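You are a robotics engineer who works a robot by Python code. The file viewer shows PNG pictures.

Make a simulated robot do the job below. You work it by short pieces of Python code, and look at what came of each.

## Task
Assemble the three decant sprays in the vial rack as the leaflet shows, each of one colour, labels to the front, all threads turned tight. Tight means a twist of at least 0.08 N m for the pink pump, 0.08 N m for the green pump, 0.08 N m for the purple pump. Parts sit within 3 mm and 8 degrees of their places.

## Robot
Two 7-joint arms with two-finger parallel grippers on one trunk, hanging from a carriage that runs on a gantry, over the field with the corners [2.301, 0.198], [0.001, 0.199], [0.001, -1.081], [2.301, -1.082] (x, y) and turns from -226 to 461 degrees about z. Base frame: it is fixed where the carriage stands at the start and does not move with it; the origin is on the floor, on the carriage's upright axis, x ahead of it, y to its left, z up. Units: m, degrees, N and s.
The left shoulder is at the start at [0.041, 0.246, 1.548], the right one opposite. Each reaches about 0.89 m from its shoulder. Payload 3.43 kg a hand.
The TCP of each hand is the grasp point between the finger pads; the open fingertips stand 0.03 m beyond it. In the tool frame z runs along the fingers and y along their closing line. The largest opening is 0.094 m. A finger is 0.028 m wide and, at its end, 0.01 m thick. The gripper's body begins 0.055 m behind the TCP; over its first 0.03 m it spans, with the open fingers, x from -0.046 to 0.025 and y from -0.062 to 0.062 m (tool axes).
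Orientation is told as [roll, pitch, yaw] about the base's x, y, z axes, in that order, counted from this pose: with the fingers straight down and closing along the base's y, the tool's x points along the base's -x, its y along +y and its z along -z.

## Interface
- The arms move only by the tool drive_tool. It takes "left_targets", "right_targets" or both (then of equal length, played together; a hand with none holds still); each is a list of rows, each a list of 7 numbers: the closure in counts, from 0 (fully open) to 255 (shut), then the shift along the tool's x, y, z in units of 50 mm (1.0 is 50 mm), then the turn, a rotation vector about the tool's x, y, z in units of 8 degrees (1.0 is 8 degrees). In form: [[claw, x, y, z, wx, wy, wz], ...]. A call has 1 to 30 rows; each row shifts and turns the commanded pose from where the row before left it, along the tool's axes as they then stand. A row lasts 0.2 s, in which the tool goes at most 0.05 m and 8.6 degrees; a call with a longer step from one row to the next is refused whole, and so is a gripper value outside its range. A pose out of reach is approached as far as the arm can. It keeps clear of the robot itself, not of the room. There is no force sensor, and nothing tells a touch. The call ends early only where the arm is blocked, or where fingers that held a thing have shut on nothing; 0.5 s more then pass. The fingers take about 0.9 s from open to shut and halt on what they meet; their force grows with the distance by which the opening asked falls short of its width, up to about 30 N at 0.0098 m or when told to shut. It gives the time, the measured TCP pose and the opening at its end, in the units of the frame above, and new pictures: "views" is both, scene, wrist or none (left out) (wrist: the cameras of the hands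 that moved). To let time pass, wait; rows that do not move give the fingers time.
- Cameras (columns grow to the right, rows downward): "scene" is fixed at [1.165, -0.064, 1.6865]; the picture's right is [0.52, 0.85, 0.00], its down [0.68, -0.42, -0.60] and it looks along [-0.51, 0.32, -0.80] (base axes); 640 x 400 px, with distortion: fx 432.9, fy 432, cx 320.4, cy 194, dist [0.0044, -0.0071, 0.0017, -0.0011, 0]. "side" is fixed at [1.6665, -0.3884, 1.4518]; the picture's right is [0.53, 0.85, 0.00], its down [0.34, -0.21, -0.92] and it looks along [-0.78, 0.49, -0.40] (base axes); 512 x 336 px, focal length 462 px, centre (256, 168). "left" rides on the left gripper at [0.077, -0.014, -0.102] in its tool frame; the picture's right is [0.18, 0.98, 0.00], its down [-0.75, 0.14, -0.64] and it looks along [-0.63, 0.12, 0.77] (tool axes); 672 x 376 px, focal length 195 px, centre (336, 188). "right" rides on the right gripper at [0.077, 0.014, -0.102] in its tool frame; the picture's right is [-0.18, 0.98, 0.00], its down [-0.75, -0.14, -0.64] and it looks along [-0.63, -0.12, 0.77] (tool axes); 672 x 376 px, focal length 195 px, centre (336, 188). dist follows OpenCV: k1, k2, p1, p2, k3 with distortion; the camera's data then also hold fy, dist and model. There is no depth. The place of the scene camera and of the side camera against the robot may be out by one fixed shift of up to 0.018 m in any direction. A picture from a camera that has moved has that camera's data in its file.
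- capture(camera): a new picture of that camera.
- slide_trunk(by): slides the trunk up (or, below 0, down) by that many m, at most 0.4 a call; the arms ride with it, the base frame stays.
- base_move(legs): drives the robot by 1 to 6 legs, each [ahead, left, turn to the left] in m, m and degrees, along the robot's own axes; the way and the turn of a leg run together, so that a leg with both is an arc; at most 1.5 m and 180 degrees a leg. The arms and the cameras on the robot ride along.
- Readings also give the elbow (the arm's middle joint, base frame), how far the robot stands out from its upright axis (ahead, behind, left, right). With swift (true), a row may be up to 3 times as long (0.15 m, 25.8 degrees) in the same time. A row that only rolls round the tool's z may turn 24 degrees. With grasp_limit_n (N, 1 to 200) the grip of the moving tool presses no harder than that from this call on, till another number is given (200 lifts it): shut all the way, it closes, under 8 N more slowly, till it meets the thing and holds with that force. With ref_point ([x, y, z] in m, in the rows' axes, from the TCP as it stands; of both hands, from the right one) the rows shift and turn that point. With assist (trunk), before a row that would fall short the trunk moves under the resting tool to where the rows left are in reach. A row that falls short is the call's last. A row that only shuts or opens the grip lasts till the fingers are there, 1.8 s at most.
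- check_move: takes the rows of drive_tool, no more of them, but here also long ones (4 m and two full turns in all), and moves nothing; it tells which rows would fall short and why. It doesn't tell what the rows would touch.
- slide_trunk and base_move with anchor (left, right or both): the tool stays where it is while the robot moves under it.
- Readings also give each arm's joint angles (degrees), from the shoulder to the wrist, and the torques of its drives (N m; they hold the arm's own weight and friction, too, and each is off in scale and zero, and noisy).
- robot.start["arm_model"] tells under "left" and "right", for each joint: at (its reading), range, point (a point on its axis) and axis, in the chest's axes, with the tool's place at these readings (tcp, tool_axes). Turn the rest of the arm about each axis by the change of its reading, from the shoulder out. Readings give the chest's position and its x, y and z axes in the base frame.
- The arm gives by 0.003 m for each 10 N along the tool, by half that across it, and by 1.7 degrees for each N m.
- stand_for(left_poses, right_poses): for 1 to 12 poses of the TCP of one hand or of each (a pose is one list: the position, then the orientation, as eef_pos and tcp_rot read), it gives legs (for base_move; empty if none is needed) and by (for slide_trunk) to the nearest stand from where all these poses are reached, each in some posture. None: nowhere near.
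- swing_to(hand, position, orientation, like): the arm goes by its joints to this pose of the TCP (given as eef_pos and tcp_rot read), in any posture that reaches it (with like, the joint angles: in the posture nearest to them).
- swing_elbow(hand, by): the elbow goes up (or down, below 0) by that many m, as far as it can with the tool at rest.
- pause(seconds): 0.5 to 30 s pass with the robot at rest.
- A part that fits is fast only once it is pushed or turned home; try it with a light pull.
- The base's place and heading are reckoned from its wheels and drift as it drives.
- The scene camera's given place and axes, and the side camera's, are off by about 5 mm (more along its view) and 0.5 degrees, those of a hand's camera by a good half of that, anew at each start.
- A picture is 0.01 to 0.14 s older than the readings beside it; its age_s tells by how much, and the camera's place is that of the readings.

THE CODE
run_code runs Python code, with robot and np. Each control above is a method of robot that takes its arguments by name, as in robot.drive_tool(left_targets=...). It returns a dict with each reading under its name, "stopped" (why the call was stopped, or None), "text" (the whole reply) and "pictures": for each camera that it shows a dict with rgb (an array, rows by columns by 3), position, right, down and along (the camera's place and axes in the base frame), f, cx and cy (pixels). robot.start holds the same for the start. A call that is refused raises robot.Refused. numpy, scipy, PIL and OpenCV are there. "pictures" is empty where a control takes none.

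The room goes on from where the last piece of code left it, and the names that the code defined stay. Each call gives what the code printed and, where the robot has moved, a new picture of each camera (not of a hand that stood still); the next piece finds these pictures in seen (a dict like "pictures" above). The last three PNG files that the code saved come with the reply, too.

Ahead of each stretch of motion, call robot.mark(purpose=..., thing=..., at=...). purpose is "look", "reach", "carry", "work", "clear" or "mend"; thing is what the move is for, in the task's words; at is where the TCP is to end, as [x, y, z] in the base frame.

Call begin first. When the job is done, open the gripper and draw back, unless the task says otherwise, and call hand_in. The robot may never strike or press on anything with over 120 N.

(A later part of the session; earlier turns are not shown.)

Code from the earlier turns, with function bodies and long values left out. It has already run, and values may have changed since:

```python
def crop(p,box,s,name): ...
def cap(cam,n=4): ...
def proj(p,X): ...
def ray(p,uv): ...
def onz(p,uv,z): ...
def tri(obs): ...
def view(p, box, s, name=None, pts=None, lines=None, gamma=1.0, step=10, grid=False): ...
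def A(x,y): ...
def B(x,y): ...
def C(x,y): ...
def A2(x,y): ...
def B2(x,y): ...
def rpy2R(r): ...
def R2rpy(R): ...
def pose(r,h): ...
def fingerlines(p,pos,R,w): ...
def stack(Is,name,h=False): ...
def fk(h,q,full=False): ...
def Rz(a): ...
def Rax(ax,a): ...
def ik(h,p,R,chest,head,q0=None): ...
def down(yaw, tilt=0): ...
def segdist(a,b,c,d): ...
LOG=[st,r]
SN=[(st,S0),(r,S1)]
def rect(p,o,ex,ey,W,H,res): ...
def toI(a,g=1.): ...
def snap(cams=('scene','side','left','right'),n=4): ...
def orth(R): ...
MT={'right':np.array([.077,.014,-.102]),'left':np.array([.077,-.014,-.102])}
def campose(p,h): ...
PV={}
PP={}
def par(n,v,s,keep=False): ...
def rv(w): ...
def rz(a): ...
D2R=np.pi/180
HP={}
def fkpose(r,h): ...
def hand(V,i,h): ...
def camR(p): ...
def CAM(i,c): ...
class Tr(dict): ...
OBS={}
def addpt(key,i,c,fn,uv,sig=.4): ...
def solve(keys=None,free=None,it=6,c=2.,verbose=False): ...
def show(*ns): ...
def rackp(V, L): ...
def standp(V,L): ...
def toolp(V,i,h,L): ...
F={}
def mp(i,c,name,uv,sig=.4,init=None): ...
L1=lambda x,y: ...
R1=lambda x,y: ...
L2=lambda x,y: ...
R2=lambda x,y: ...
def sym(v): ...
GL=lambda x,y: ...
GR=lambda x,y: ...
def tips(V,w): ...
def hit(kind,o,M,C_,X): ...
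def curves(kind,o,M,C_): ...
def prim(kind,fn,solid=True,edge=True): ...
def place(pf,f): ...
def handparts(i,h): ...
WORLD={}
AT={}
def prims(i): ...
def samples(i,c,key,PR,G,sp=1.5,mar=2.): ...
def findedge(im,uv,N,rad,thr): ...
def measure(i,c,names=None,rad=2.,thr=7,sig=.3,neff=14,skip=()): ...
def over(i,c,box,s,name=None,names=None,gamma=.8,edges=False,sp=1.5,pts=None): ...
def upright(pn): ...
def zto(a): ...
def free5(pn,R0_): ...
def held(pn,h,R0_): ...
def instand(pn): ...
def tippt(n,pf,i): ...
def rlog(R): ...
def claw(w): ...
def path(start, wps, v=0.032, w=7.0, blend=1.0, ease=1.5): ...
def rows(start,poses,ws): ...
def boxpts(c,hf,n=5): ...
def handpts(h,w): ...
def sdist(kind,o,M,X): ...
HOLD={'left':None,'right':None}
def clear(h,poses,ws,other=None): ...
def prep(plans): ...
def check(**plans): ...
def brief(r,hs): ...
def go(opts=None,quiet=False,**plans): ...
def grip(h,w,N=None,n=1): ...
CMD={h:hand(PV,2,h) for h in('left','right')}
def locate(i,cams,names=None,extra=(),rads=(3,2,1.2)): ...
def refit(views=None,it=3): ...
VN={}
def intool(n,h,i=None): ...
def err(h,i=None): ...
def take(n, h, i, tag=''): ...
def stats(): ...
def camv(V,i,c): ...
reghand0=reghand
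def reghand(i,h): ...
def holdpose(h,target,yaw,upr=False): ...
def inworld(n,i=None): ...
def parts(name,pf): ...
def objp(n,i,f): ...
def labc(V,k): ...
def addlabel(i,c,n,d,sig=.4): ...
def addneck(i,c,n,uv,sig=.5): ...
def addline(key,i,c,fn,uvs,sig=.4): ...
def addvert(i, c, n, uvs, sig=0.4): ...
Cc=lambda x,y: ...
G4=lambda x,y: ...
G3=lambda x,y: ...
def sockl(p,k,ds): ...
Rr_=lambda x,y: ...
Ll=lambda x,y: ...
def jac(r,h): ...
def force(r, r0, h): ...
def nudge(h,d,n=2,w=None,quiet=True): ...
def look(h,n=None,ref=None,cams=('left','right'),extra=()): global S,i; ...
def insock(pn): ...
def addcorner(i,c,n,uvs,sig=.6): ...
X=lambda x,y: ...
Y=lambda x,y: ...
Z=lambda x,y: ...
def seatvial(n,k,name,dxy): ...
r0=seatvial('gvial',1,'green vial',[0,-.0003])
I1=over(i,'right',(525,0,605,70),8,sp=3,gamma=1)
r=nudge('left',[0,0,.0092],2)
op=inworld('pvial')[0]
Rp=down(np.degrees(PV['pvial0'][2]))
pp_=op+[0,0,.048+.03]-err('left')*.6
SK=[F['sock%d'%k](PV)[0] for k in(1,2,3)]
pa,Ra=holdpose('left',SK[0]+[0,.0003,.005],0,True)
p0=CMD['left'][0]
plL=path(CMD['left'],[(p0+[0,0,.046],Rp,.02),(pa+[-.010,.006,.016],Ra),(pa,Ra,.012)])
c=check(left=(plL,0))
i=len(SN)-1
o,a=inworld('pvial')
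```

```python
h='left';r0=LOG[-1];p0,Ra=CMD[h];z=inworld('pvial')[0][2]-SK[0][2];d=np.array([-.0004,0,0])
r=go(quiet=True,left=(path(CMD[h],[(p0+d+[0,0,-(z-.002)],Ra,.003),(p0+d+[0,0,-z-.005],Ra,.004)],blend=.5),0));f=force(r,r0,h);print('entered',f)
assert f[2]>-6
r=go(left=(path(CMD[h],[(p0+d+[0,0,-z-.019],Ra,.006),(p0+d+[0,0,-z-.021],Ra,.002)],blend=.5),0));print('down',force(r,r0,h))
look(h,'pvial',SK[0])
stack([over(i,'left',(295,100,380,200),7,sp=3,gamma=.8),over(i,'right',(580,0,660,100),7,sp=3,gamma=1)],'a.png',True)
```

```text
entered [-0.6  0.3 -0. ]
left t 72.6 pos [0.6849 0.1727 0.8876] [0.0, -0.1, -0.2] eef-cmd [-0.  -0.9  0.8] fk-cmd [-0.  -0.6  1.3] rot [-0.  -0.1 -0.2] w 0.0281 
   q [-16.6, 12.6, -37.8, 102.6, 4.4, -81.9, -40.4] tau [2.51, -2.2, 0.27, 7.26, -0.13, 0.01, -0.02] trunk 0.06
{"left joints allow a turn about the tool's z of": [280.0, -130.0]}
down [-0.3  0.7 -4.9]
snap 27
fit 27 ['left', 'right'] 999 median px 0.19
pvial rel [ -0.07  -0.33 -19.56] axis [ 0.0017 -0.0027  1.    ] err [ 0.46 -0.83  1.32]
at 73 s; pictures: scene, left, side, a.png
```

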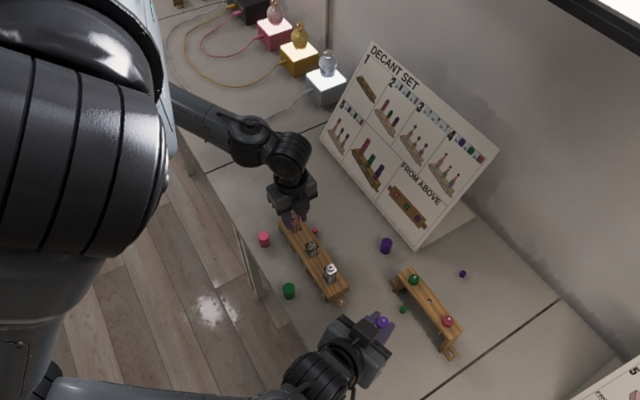

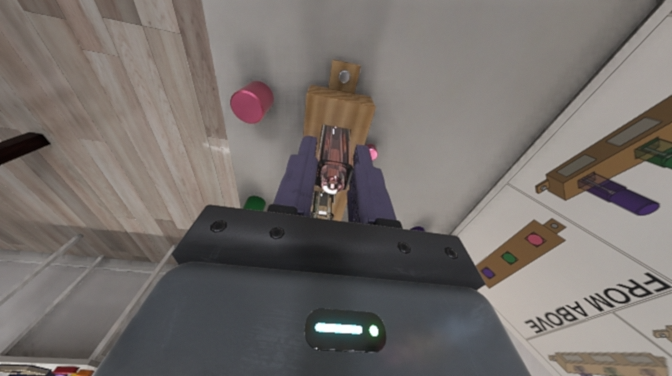

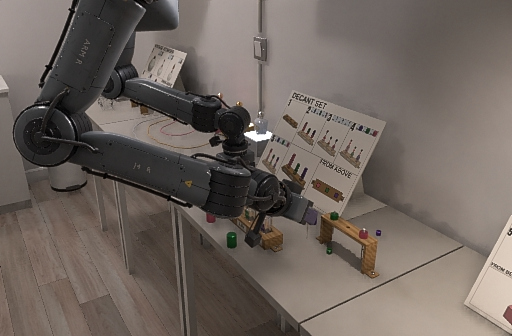

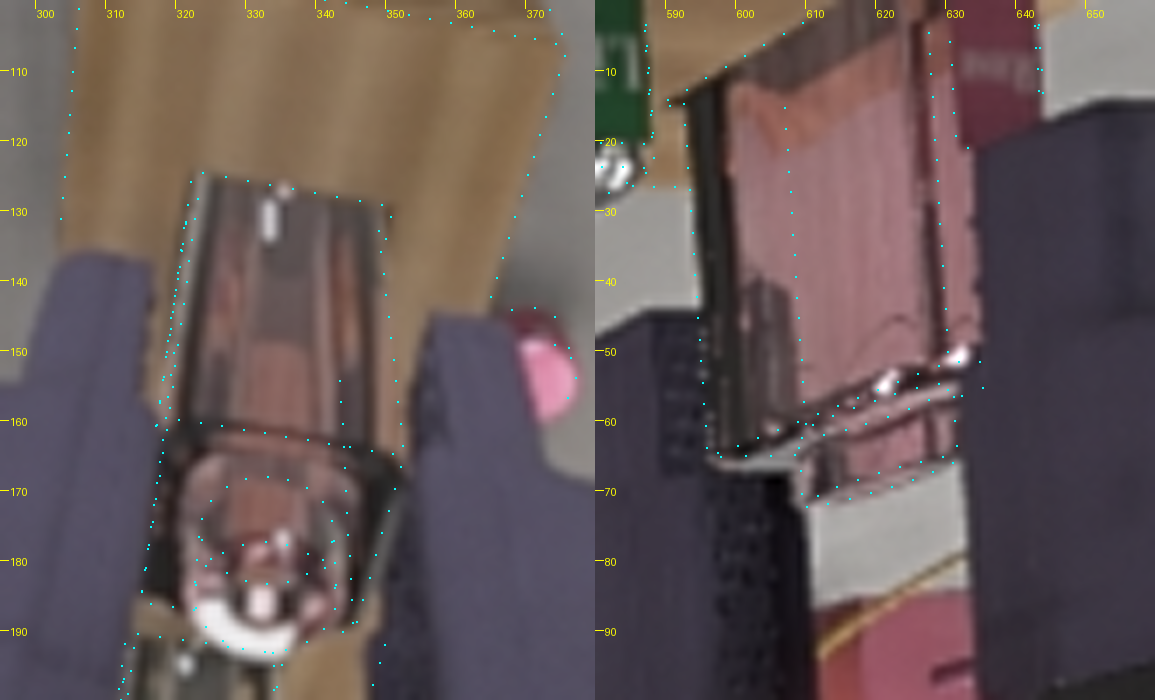

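```python
Rk=down(22,50);pk=np.array([.505,.235,.925])-Rk@MT['left']
robot.mark(purpose='clear',thing='pink vial',at=pk.tolist())
grip('left',.044)
par('pvial1',np.r_[SK[0][:2],0],[.0006,.0006,.02]);WORLD['pvial']=insock('pvial1');HOLD['left']=None
p0=CMD['left'][0]
plL=path(CMD['left'],[(p0+[-.005,0,.045],down(0),.02),(p0+[-.06,.05,.055],down(12,25)),(pk,Rk)])
c=check(left=(plL,.044));assert 'every row' in c['text']
go(left=(plL,.044))
def necktop(n): return inworld(n+'vial')[0]+[0,0,PV['vh'+n][0]+PV['vial'][2]]
S=snap();i=len(SN)-1;locate(i,['left','right'])
NT=necktop('v');pa,Ra=holdpose('right',NT+[0,0,.0605+.007],105);pe,Re=holdpose('right',NT+[0,0,.008],105)
plR=path(CMD['right'],[(pa+[.01,0,.008],Ra),(pa,Ra,.01)])
c=check(right=(plR+[(pe,Re)],0));assert 'every row' in c['text']
robot.mark(purpose='carry',thing='purple pump',at=pe.tolist())
go(right=(plR,0))
S=snap();i=len(SN)-1;locate(i,['left','right'])
o,a=inworld('vpump');print('collar',o-NT,'tip',o-a*PV['lenv']-NT,err('right'))
stack([over(i,'left',(NT+[0,0,.025],(35,55)),9,sp=3,gamma=.8),over(i,'right',(NT+[0,0,.0],(40,55)),9,sp=3,gamma=1)],'a.png',True)
```

```text
left t 73.4 pos [0.6848 0.1726 0.8874] [-0.1, 0.0, -0.2] eef-cmd [-0.1 -1.   0.6] fk-cmd [-0.9 -0.1  0.5] rot [-0.1  0.  -0.2] w 0.0439 
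   q [-16.7, 12.5, -37.5, 102.5, 4.3, -81.8, -40.6] tau [3.21, -2.15, -0.18, 8.79, 0.01, 0.04, 0.0] trunk 0.06
{"left joints allow a turn about the tool's z of": [280.0, -130.0]}
rows 13
left clearance {'pvial': (10.6, 0)}
every row is in reach
left t 77.5 pos [0.6168 0.2974 0.9181] [0.0, -50.1, 21.8] eef-cmd [-1.3  1.6 -0.3] fk-cmd [-0.7  0.4 -1.5] rot [ 0.04 -0.09 -0.2 ] w 0.0439 
   q [-21.3, 13.0, 5.2, 95.0, -53.1, -19.4, -4.9] tau [2.83, 2.96, 1.93, 8.57, -0.12, 0.75, -0.01] trunk 0.06
{"left joints allow a turn about the tool's z of": [200.0, -150.0]}
snap 28
fit 28 ['left', 'right'] 1239 median px 0.18
rows 10
right clearance {'held-vvial': (-10.7, 9), 'vvial': (1.8, 9), 'held-rack': (-0.3, 9)}
every row is in reach
right t 79.6 pos [0.8429 0.1519 0.9609] [-0.2, -54.0, 105.4] eef-cmd [ 1.6  0.9 -1. ] fk-cmd [ 0.5  0.1 -0.5] rot [ 0.01 -0.12  0.24] w 0.0191 
   q [-47.7, -8.1, -5.6, 113.6, -19.9, -18.6, -21.4] tau [-4.01, -2.8, -2.18, 6.91, -0.54, 0.67, -0.02] trunk 0.06
{"right joints allow a turn about the tool's z of": [0.0, -180.0]}
snap 29
fit 29 ['left', 'right'] 1352 median px 0.2
collar [ 0.0009 -0.0001  0.0667] tip [ 0.0003 -0.0004  0.0065] [ 0.001  -0.     -0.0008]
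at 80 s; pictures: scene, right, left, side, a.png
```

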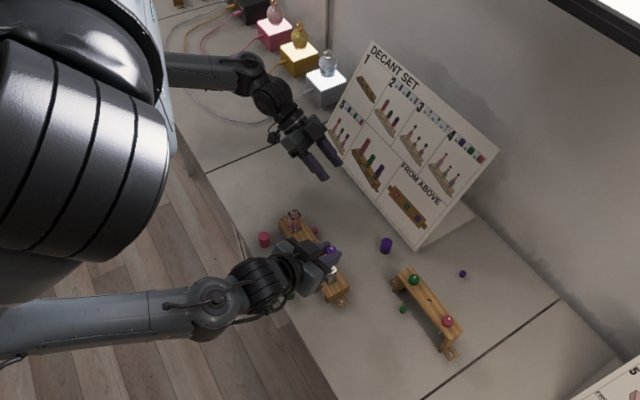

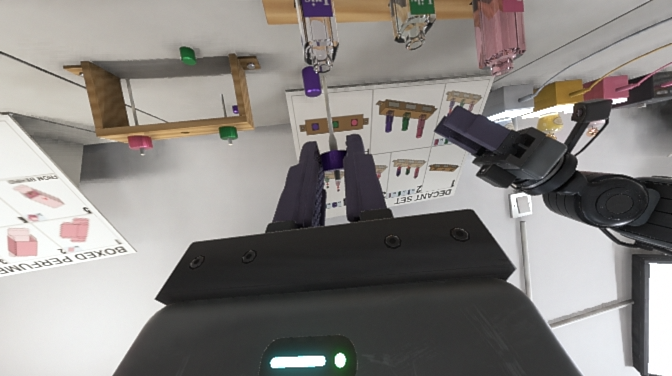

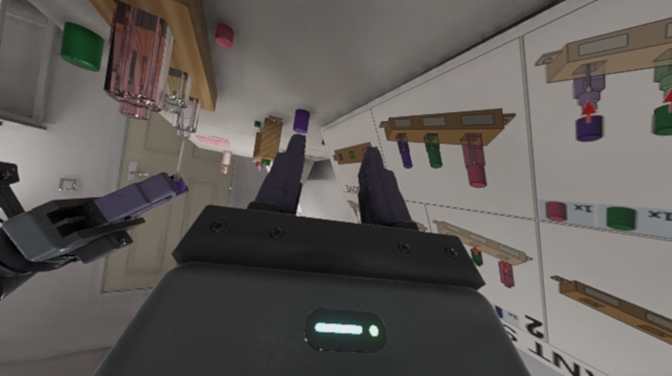

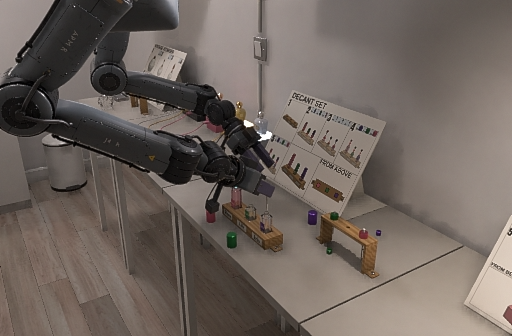

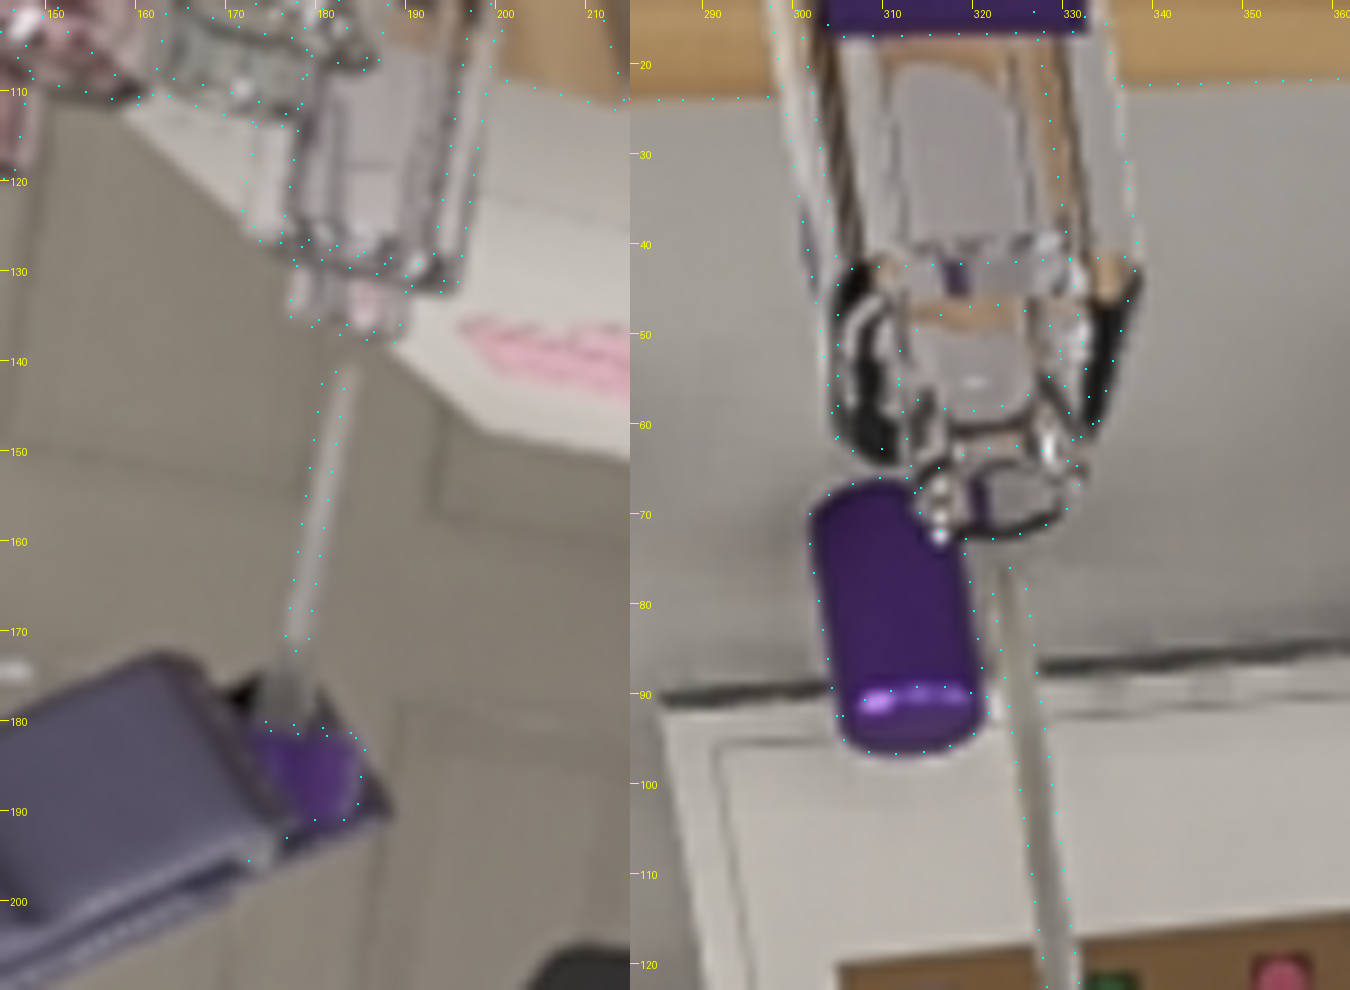

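```python
La=lambda x,y:(145+x/9,100+y/9);Ra_=lambda x,y:(282+(x-630)/9,13+y/9)
addpt('vtip',i,'left',tippt('v',WORLD['vpump'],i),La(350,368),.3);addpt('vtip',i,'right',tippt('v',WORLD['vpump'],i),Ra_(1003,566),.3)
addline('vax',i,'left',objp('vpump',i,lambda V:[[0,0,0],[0,0,-.05]]),[La(320,500),La(298,630),La(287,700),La(257,858)],.25)
addneck(i,'left','vvial',La(346,331),.4);addneck(i,'right','vvial',Ra_(1000,494),.4)
locate(i,['left','right'],extra=['vpump_in','vvial1']);refit([(i,'left'),(i,'right'),(7,'left'),(8,'left')])
show('vpump_in','vvial1','mleft','mright','h%dleft'%i,'h%dright'%i,'lenv');NT=necktop('v')
o,a=inworld('vpump');print('collar',o-NT,'tip',o-a*PV['lenv']-NT,err('right'))
stack([over(i,'left',(NT+[0,0,.025],(35,55)),7,sp=3,gamma=.8),over(i,'right',(NT+[0,0,.0],(40,55)),7,sp=3,gamma=1)],'a.png',True)
```

```text
fit 29 ['left', 'right'] 1359 median px 0.17
vpump_in [ -3.5  -0.2  25.7 -31.2  -4.9] +- [0.2 0.1 0.2 1.6 1. ]
vvial1 [835.3 173.3  -5.8] +- [0.2 0.2 3.1]
mleft [ 0.5  1.8 -1.5 -2.3  3.1  2.5] +- [0.2 0.1 0.2 0.8 0.7 0.7]
mright [-4.2  0.6  5.   7.6 -0.5 -0.6] +- [0.2 0.1 0.2 0.9 0.8 0.6]
h29left [ 0.3 -0.  -0.2 -0.7 -0.2  0.3] +- [0.2 0.2 0.2 0.9 0.9 0.9]
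h29right [ 0.2 -0.2 -0.3 -0.8  0.4 -0.1] +- [0.2 0.1 0.1 0.9 0.8 0.8]
lenv [60.9] +- [0.1]
collar [ 0.0012 -0.0003  0.067 ] tip [0.0004 0.0005 0.0061] [ 0.0009 -0.0001 -0.0007]
at 80 s; pictures: a.png
```

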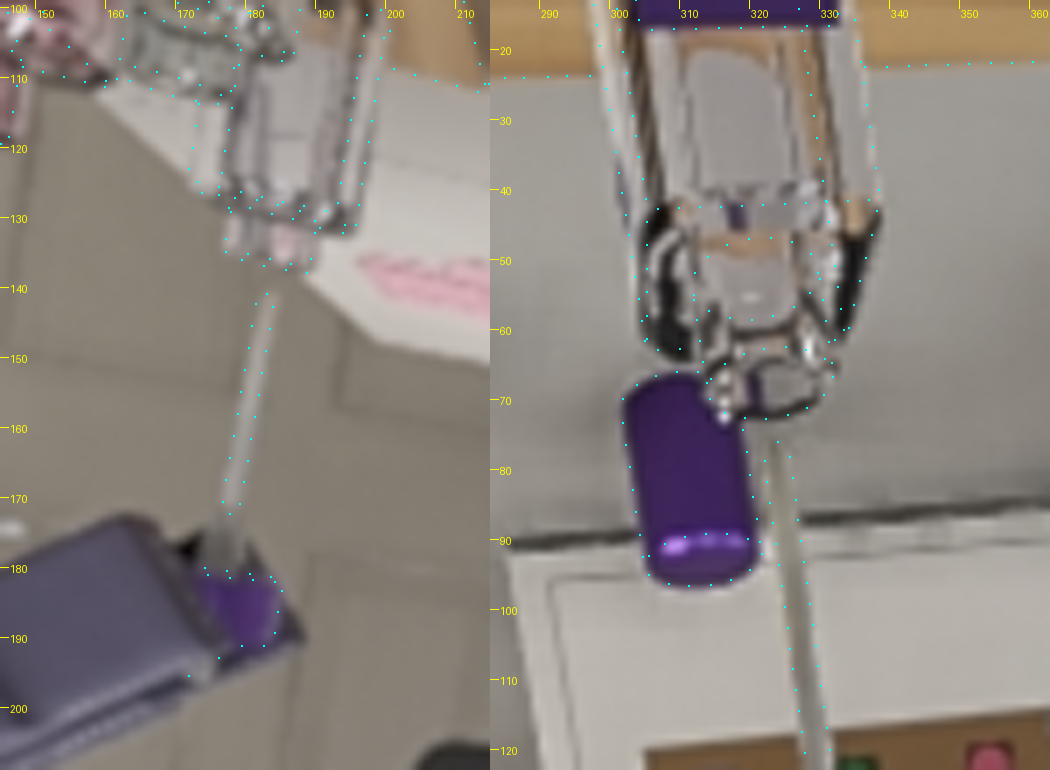

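```python
e=err('right');p1,R1_=holdpose('right',NT+[0,0,.058],105);pe,Re=holdpose('right',NT+[0,0,.008],105)
plR=path(CMD['right'],[(p1-e,R1_,.005),(pe-e+[0,0,.012],Re,.014),(pe-e*[1,1,.3],Re,.005)],blend=.7)
c=check(right=(plR,0));assert 'every row' in c['text']
r0=LOG[-1];r=go(right=(plR,0));print(force(r,r0,'right'))
look('right','vpump',NT)
stack([over(i,'left',(NT+[0,0,.0],(35,35)),10,sp=3,gamma=.7),over(i,'right',(NT+[0,0,.0],(40,45)),9,sp=3,gamma=.8)],'a.png',True)
```

```text
rows 9
right clearance {'held-vvial': (-10.8, 6), 'vvial': (2.0, 8), 'held-rack': (-1.0, 8)}
every row is in reach
right t 81.7 pos [0.8415 0.1505 0.9021] [-0.2, -53.2, 105.4] eef-cmd [ 1.5 -1.  -0.6] fk-cmd [1.3 0.4 0.3] rot [ 0.25 -0.06  0.24] w 0.0191 
   q [-42.3, -7.3, -4.8, 101.6, -19.0, -12.4, -22.6] tau [-2.84, -2.15, -1.58, 6.94, -0.69, 0.67, -0.03] trunk 0.06
{"right joints allow a turn about the tool's z of": [0.0, -200.0]}
[-0.   0.7 -0.3]
snap 30
fit 30 ['left', 'right'] 1709 median px 0.17
vpump rel [-0.09  0.06  8.55] axis [ 0.0099 -0.0016  0.9999] err [ 0.9  -0.1   0.25]
at 82 s; pictures: scene, right, side, a.png
```

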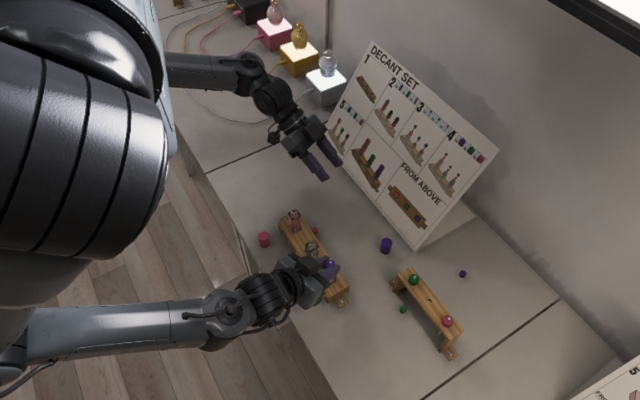

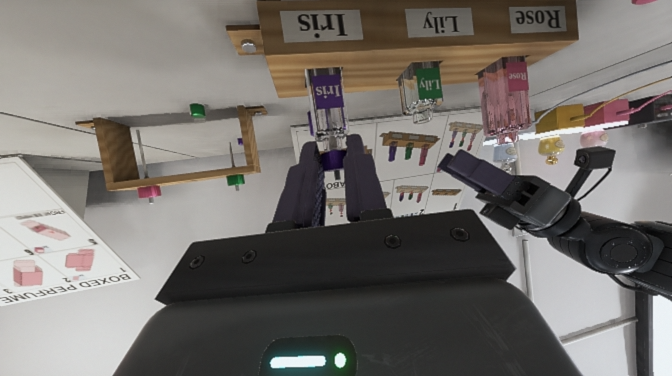

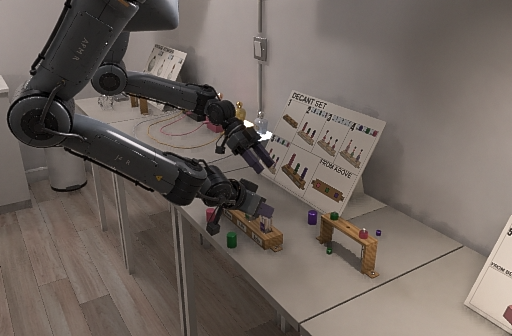

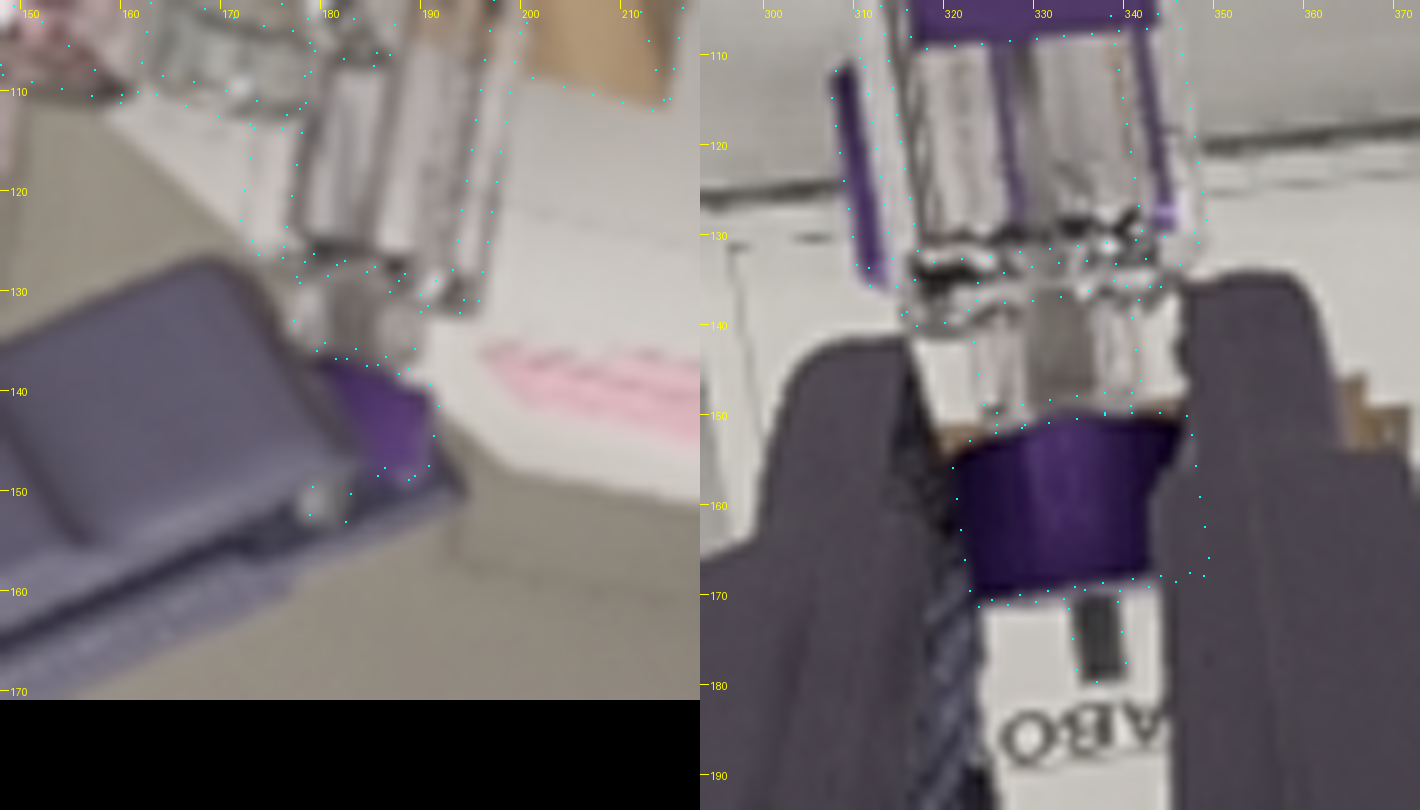

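```python
nudge('right',[0,0,-.0012],1)
robot.mark(purpose='reach',thing='purple pump',at=(NT+[0,0,.028]).tolist())
grip('right',.036)
HOLD['right']=None;par('vpump1',np.r_[NT+[0,0,.004],0,0],[.001,.001,.005,.05,.05]);WORLD['vpump']=free5('vpump1',np.eye(3))
S=snap();i=len(SN)-1
locate(i,['left','right'],names=[k for k in WORLD if k!='vpump'])
stack([over(i,'left',(NT+[0,0,.0],(35,35)),10,sp=3,gamma=.7),over(i,'right',(NT+[0,0,.0],(40,45)),9,sp=3,gamma=.8)],'a.png',True)
```

```text
right t 82.8 pos [0.8421 0.1524 0.901 ] [0.2, -53.1, 104.8] eef-cmd [ 2.1  0.9 -0.5] fk-cmd [ 1.1 -0.4 -0.8] rot [ 0.09  0.15 -0.04] w 0.0362 
   q [-42.2, -7.4, -4.7, 101.2, -19.0, -12.3, -22.4] tau [-3.34, -2.33, -1.26, 6.84, -0.58, 0.59, 0.02] trunk 0.06
{"right joints allow a turn about the tool's z of": [0.0, -200.0]}
snap 31
fit 31 ['left', 'right'] 1716 median px 0.17
at 83 s; pictures: scene, right, side, a.png
```

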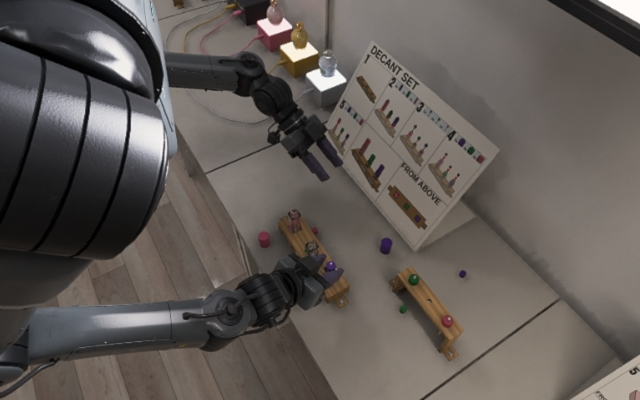

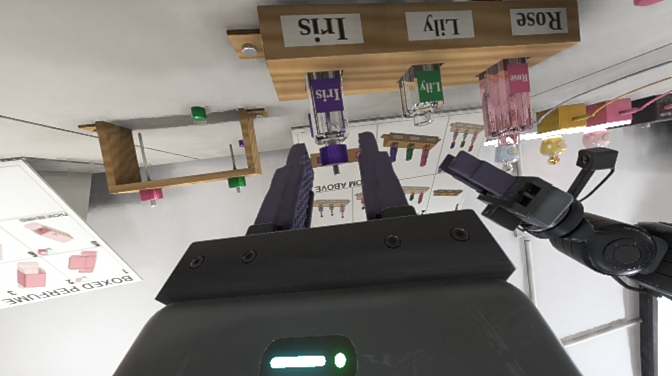

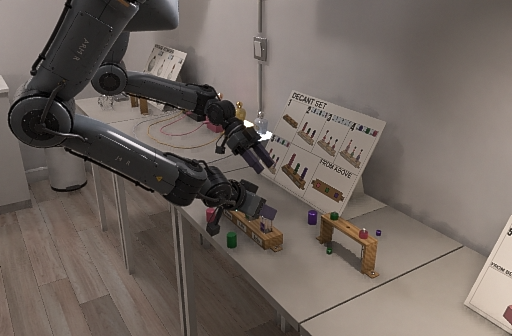

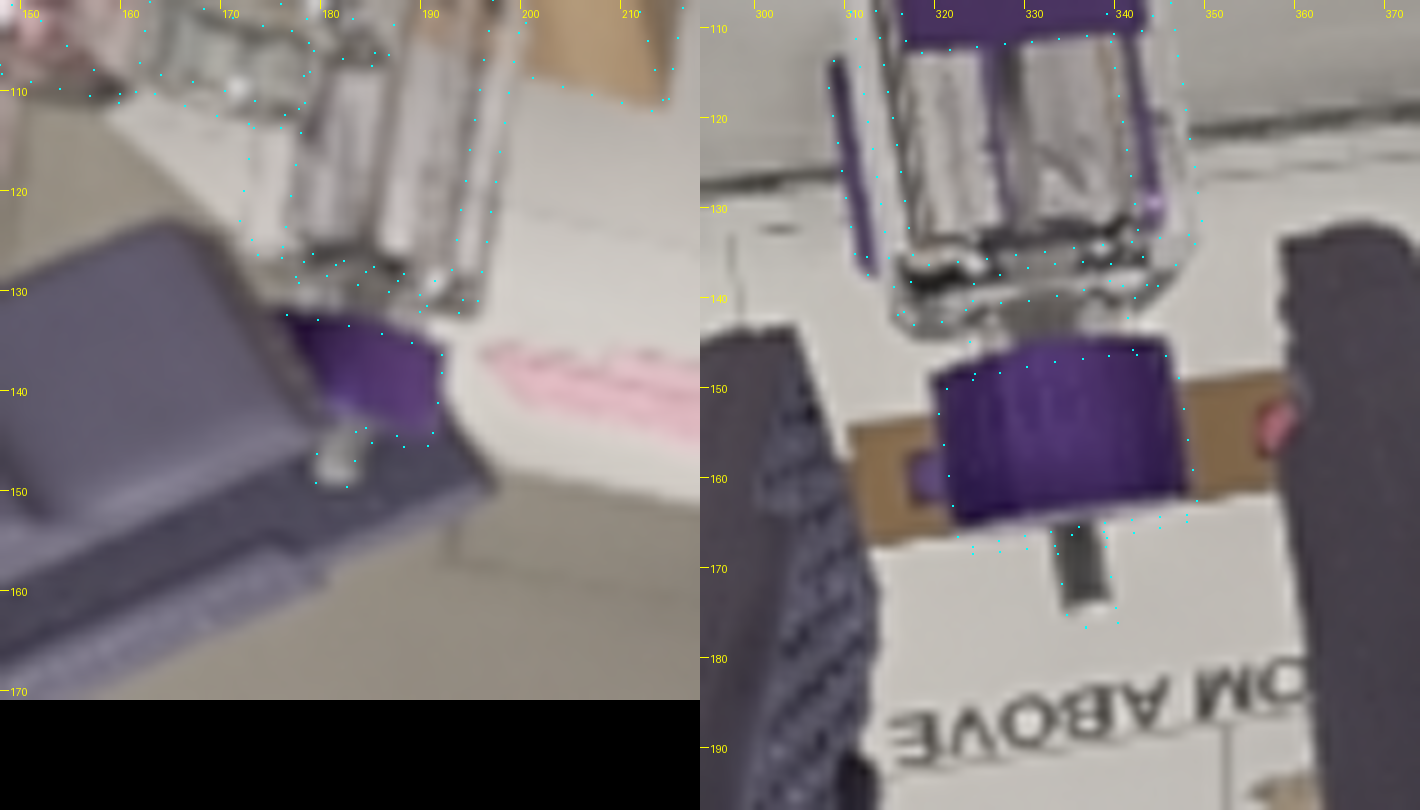

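```python
PV['vpump1'][2]-=.0017
locate(i,['left','right'],extra=['vpump1','vvial1']);ov,a=inworld('vpump');print(ov-NT,a)
rows0=rows
def rows(*a): return [[round(x,6) for x in r] for r in rows0(*a)]
g0=intool('vpump','right')[0];g1=np.array([0,0,.0248]);n=20;pl=[]
for k in range(1,n+1):
    f=k/n;ft=min(1,f*1.6);ft=ft*ft*(3-2*ft);fy=f**1.3 if k<n else 1
    R=down(105+135*fy,53.2*(1-ft));pl.append((ov+[0,0,.005*np.sin(np.pi*min(1,f*1.2))]-R@(g0*(1-ft)+g1*ft),R))
print(max(np.linalg.norm(r[4:])*8 for r in rows(CMD['right'],pl,[0]*n)))
def roll(start,deg,step=20):
    n=int(np.ceil(abs(deg)/step))+1;w=np.ones(n);w[0]=w[-1]=.5;a=np.cumsum(w)/w.sum()*deg
    return [(start[0],start[1]@rz(x*D2R)) for x in a]
c=check(right=(pl+roll(pl[-1],280),.036))
```

```text
fit 31 ['left', 'right'] 1820 median px 0.16
[0.0005 0.0002 0.0023] [-0.0034  0.0155  0.9999]
8.94915286866595
rows 35
right clearance {'vpump': (7.6, 0), 'vvial': (4.6, 0)}
every row is in reach
at 83 s; pictures: scene, side
```

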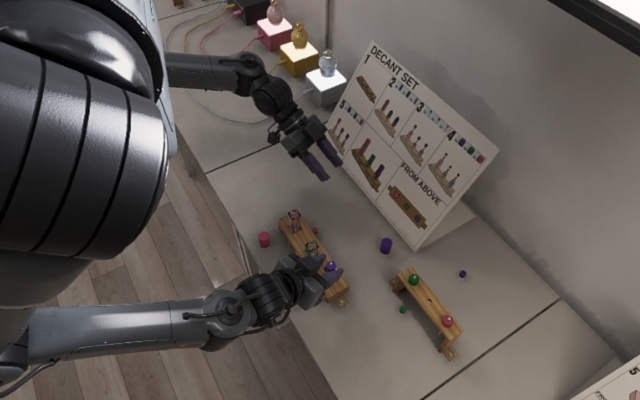

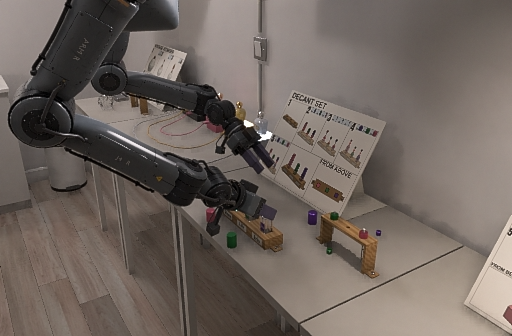

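```python
n=22;pl=[]
for k in range(1,n+1):
    f=k/n;ft=min(1,f*1.6);ft=ft*ft*(3-2*ft);fy=f**1.25
    R=down(105+135*fy,53.2*(1-ft));pl.append((ov+[-.0005,0,.005*np.sin(np.pi*min(1,f*1.2))]-R@(g0*(1-ft)+g1*ft),R))
print(max(np.linalg.norm(r[4:])*8 for r in rows(CMD['right'],pl,[0]*n)))
go(right=(pl,.036))
look('right','vpump',NT);print(intool('vpump','right'))
stack([over(i,'left',(NT+[0,0,.0],(30,30)),10,sp=3,gamma=.7),over(i,'right',(NT+[0,0,.0],(40,35)),9,sp=3,gamma=.8)],'a.png',True)
```

```text
8.205152926980459
right t 87.8 pos [0.8362 0.1749 0.9069] [0.0, 0.1, -119.8] eef-cmd [ 0.8  1.4 -2. ] fk-cmd [ 1.3 -0.4 -0.7] rot [ 0.09 -0.05  0.2 ] w 0.0362 
   q [-2.3, 8.9, -30.6, 94.2, -70.3, -83.3, -63.6] tau [8.49, -2.65, 1.57, 7.56, 0.04, -0.13, 0.16] trunk 0.06
{"right joints allow a turn about the tool's z of": [330.0, -190.0]}
snap 32
fit 32 ['left', 'right'] 1058 median px 0.18
vpump rel [0.52 0.19 2.27] axis [-0.0034  0.0155  0.9999] err [ 1.37  0.59 -0.68]
(array([-0.001 , -0.0005,  0.0241]), array([ 0.0158, -0.0107, -0.9998]))
at 88 s; pictures: scene, right, side, a.png
```

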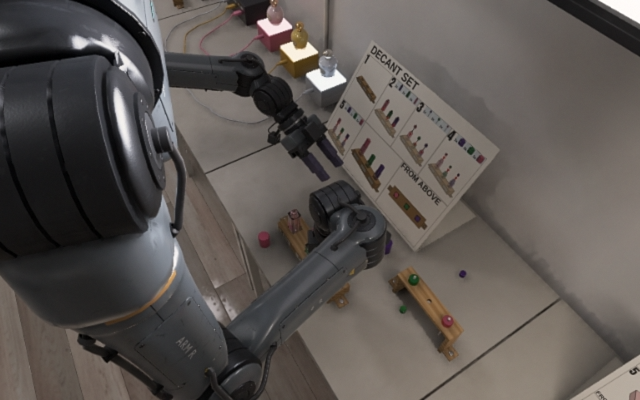

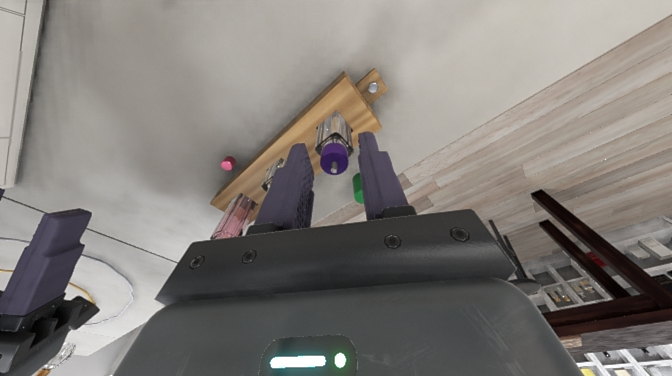

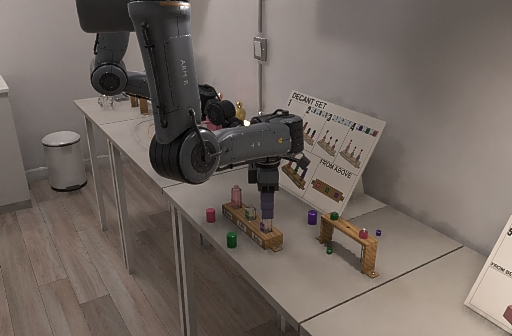

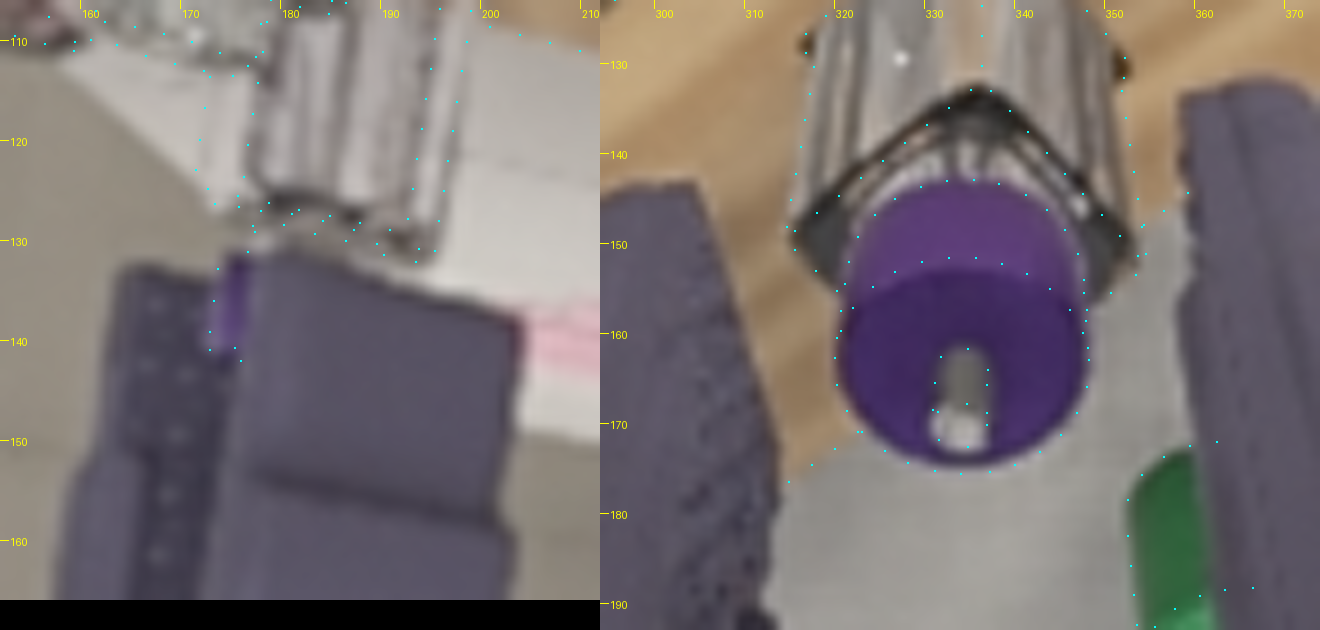

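```python
p,R=hand(PV,i,'right');d=(inworld('vpump')[0]-p)*[1,1,0];print(d)
nudge('right',d+[0,0,.0003],1)
grip('right',0,N=12);rg=LOG[-1]
S=snap(n=2);i=len(SN)-1
def take2(n,h,i,tag):
    # an upright round part, held from above
    prims(i);locate(i,['left','right'],names=[k for k in WORLD if k!=n])
    p,R=hand(PV,i,h);o,Ro=WORLD[n](PV,i);g=R.T@(o-p);pn=n+'_in'+tag
    par(pn,np.r_[g*[1,0,1],0,0],[.001,.0004,.0002,.01,.005])
    WORLD[n]=held(pn,h,np.diag([1.,-1,-1]));AT[i][n]=WORLD[n];HOLD[h]=n
    locate(i,['left','right'],extra=[pn]);print('before',np.round(g*1000,1),end=' ');show(pn)
take2('vpump','right',i,'a')
robot.mark(purpose='work',thing='purple pump',at=(CMD['right'][0]-[0,0,.003]).tolist())
s=(CMD['right'][0]-[0,0,.0015],CMD['right'][1])
r=go(right=([s]+roll(s,140),0));print(force(r,rg,'right'))
look('right','vpump',NT)
stack([over(i,'left',(NT+[0,0,.0],(30,30)),10,sp=3,gamma=.7),over(i,'right',(NT+[0,0,.0],(40,45)),7,sp=3,gamma=.8)],'a.png',True)
```

```text
[-0.0009 -0.0006 -0.    ]
right t 89.7 pos [0.8352 0.1731 0.9093] [0.1, 0.2, -119.9] eef-cmd [0.7 0.2 0.1] fk-cmd [ 0.4  0.4 -0.7] rot [ 0.12 -0.19  0.1 ] w 0.0201 
   q [-2.2, 9.0, -31.1, 94.3, -69.8, -83.3, -63.4] tau [7.33, -1.91, 1.83, 6.93, 0.02, -0.08, -0.03] trunk 0.06
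{"right joints allow a turn about the tool's z of": [330.0, -190.0]}
snap 33
fit 33 ['left', 'right'] 908 median px 0.17
fit 33 ['left', 'right'] 992 median px 0.18
before [ 0.8  0.  24.3] vpump_ina [ 0.8 -0.5 24.3 -6.4 -1.2] +- [0.1 0.1 0.2 7.8 4.7]
right t 91.9 pos [0.836  0.1728 0.9078] [0.0, -0.1, 99.7] eef-cmd [ 1.5 -0.1  0.1] fk-cmd [ 1.1 -0.1 -0.1] rot [ 0.1   0.02 -0.3 ] w 0.02 
   q [-11.9, 9.0, -35.7, 101.1, -2.3, -86.2, 14.8] tau [4.18, -0.89, -0.01, 6.33, 0.08, -0.12, 0.06] trunk 0.06
{"right joints allow a turn about the tool's z of": [180.0, -330.0]}
[-2.  -1.8 -2.7]
snap 34
fit 34 ['left', 'right'] 1291 median px 0.29
vpump rel [ 0.54 -2.09  0.35] axis [ 0.0077 -0.0049  1.    ] err [ 0.81 -1.12 -1.16]
at 92 s; pictures: scene, right, side, a.png
```

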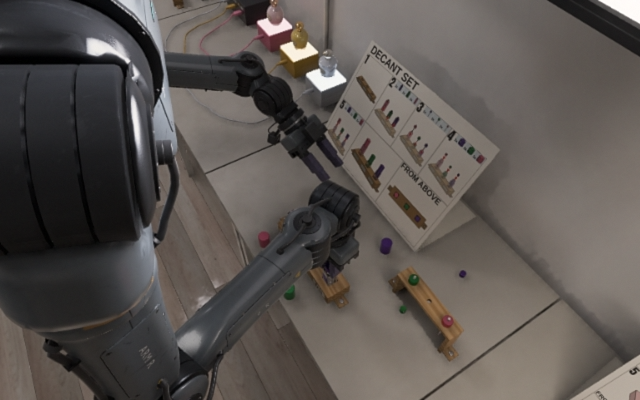

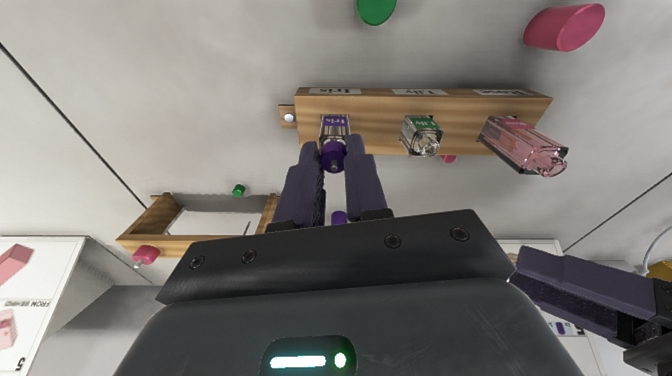

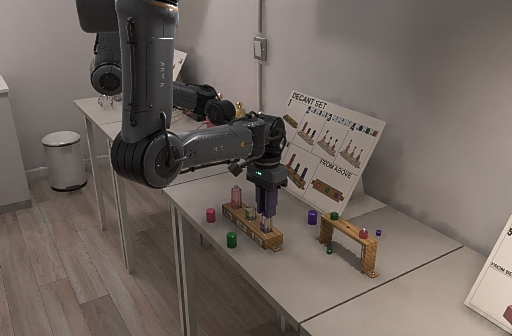

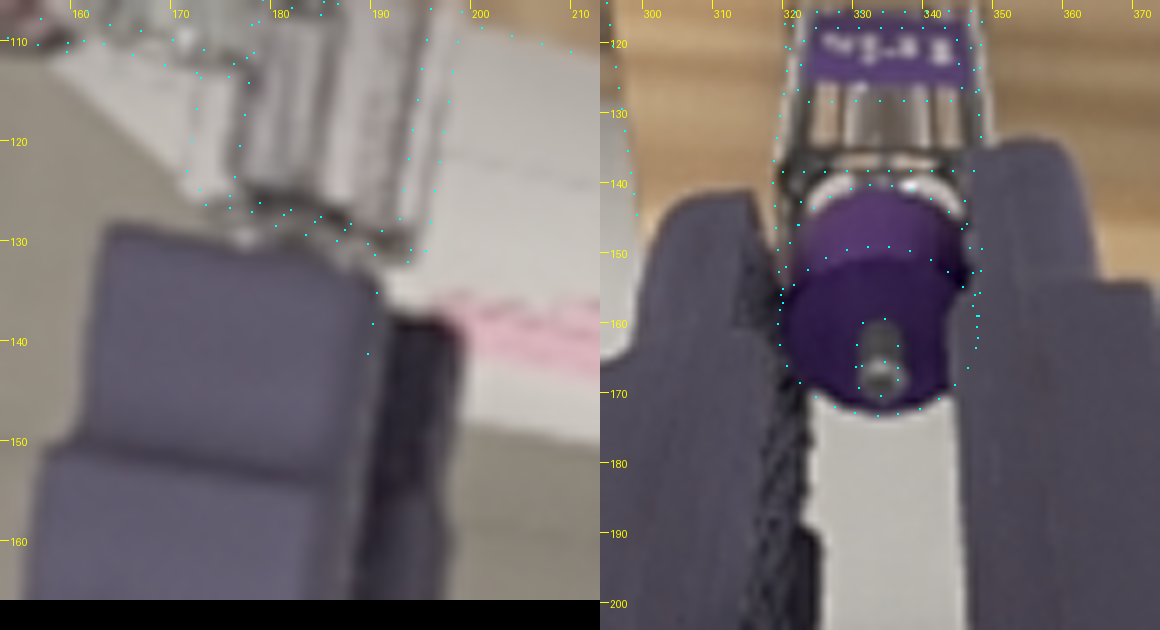

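```python
def drop(i,names):
    for k in [k for k in OBS if k[0]==i and isinstance(k[2],tuple) and k[2][0] in names]: OBS.pop(k)
def locate2(i,extra=(),skip=()):
    sk=[k for k in WORLD if k[1:]=='vial']+list(skip);names=[k for k in WORLD if k not in sk];drop(i,sk)
    locate(i,['left','right'],names=names,extra=extra)
    for c in('left','right'):VN[(i,c)]=names
def look(h,n=None,ref=None,extra=(),skip=()):
    global S,i
    S=snap(n=2);i=len(SN)-1;locate2(i,extra,skip)
    if n: o,a=inworld(n);print(n,'rel',np.round((o-ref)*1000,2),'axis',a,end=' ')
    print('err',np.round(err(h)*1000,2))
for j in(32,33,34):
    locate2(j,skip=['vpump']);print(j,np.round((hand(PV,j,'right')[0]-NT)*1000,2),np.round(PV['h%dright'%j]*1000,1))
over(i,'right',(110,0,610,280),3,'a.png',sp=3)
```

```text
fit 32 ['left', 'right'] 945 median px 0.16
32 [ 1.61  0.9  26.16] [0.1 0.3 0.4 0.9 1.9 0.5]
fit 33 ['left', 'right'] 908 median px 0.17
33 [ 0.04 -0.6  26.61] [-0.3  0.6 -0.1  1.5  0.1  0.5]
fit 34 ['left', 'right'] 1449 median px 0.21
34 [-0.01 -0.4  25.46] [-0.4  1.2 -0.3 -0.5 -0.8 23.7]
at 92 s; pictures: a.png
```

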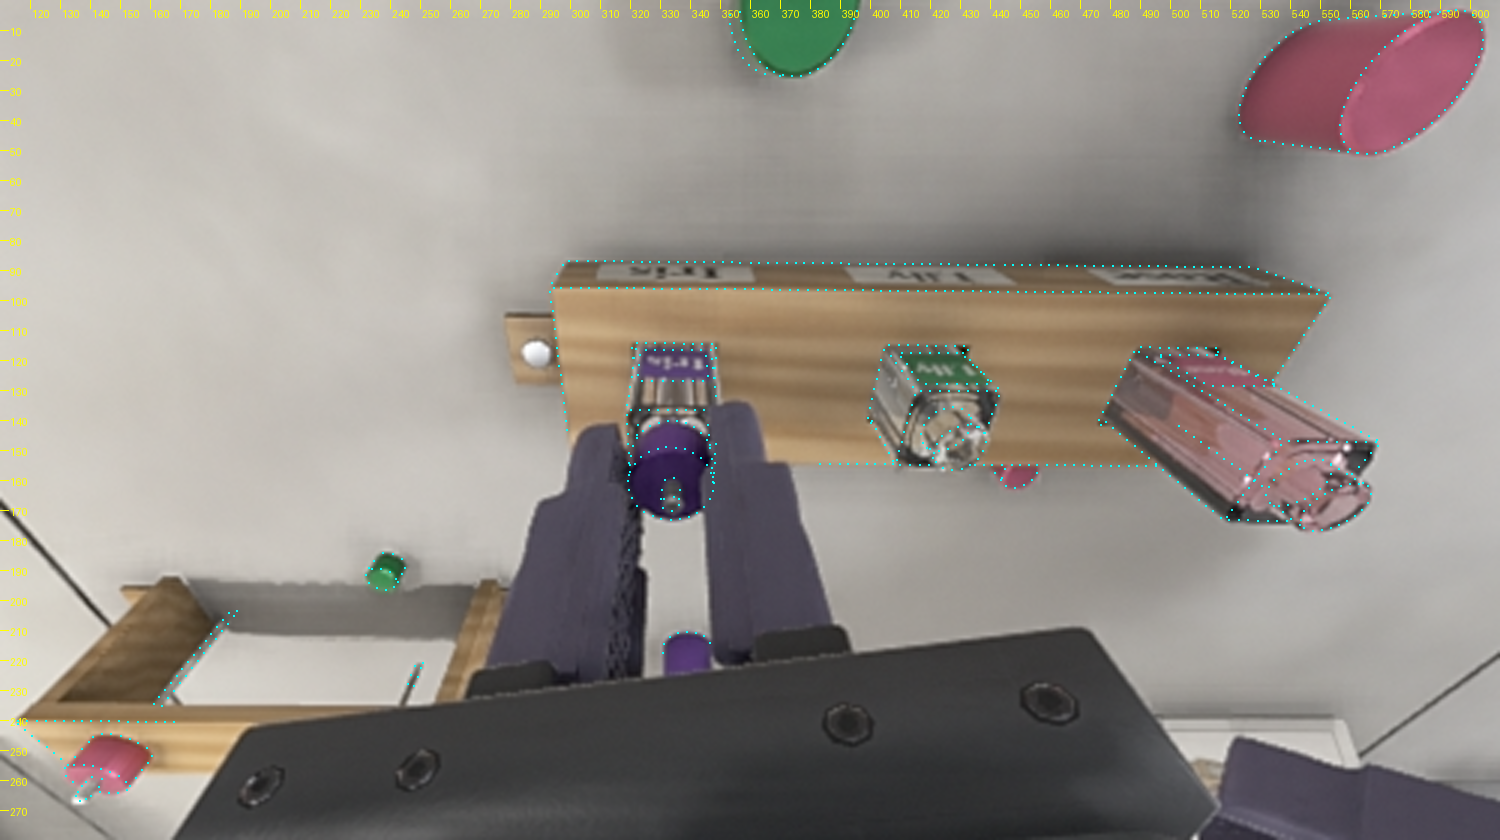

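```python
def reghand(i,h):
    if (i,h) in HP: return
    reghand0(i,h);PP['h%d%s'%(i,h)][1][3:]=[.18*D2R,.18*D2R,1.*D2R]
PP['h34right'][1][5]=1.5*D2R
s=(CMD['right'][0]-[0,0,.0014],CMD['right'][1]);pl=[s]+roll(s,160)
c=check(right=(pl,0));assert 'every row' in c['text']
r=go(right=(pl,0))
look('right','vpump',NT,skip=['vpump']);print(np.round((hand(PV,i,'right')[0]-NT)*1000,2),PV['h%dright'%i]*1000)
stack([over(i,'left',(NT+[0,0,.0],(30,30)),10,sp=3,gamma=.7),over(i,'right',(NT+[0,0,.0],(40,45)),7,sp=3,gamma=.8)],'a.png',True)
```

```text
rows 10
right clearance {'vvial': (2.1, 0), 'held-rack': (-9.1, 0), 'held-vvial': (-10.5, 3), 'held-table': (20.4, 0)}
every row is in reach
right t 94.2 pos [0.8372 0.1735 0.9062] [0.0, 0.1, -60.2] eef-cmd [ 2.7  0.6 -0.1] fk-cmd [ 1.6 -0.3  1. ] rot [ 0.09  0.05 -0.2 ] w 0.02 
   q [-9.9, -1.4, -41.7, 94.1, 71.0, -81.9, 105.9] tau [4.92, -5.19, -1.03, 6.52, 0.04, -0.08, 0.1] trunk 0.06
{"right joints allow a turn about the tool's z of": [30.0, -360.0]}
snap 35
fit 35 ['left', 'right'] 1218 median px 0.27
vpump rel [ 1.94 -0.26  0.66] axis [ 0.0012 -0.0065  1.    ] err [ 3.77 -0.38  0.53]
[ 2.92 -0.79 25.  ] [ 0.3648 -0.0712  0.7533 -0.8752  4.9432  7.4202]
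at 94 s; pictures: scene, right, side, a.png
```

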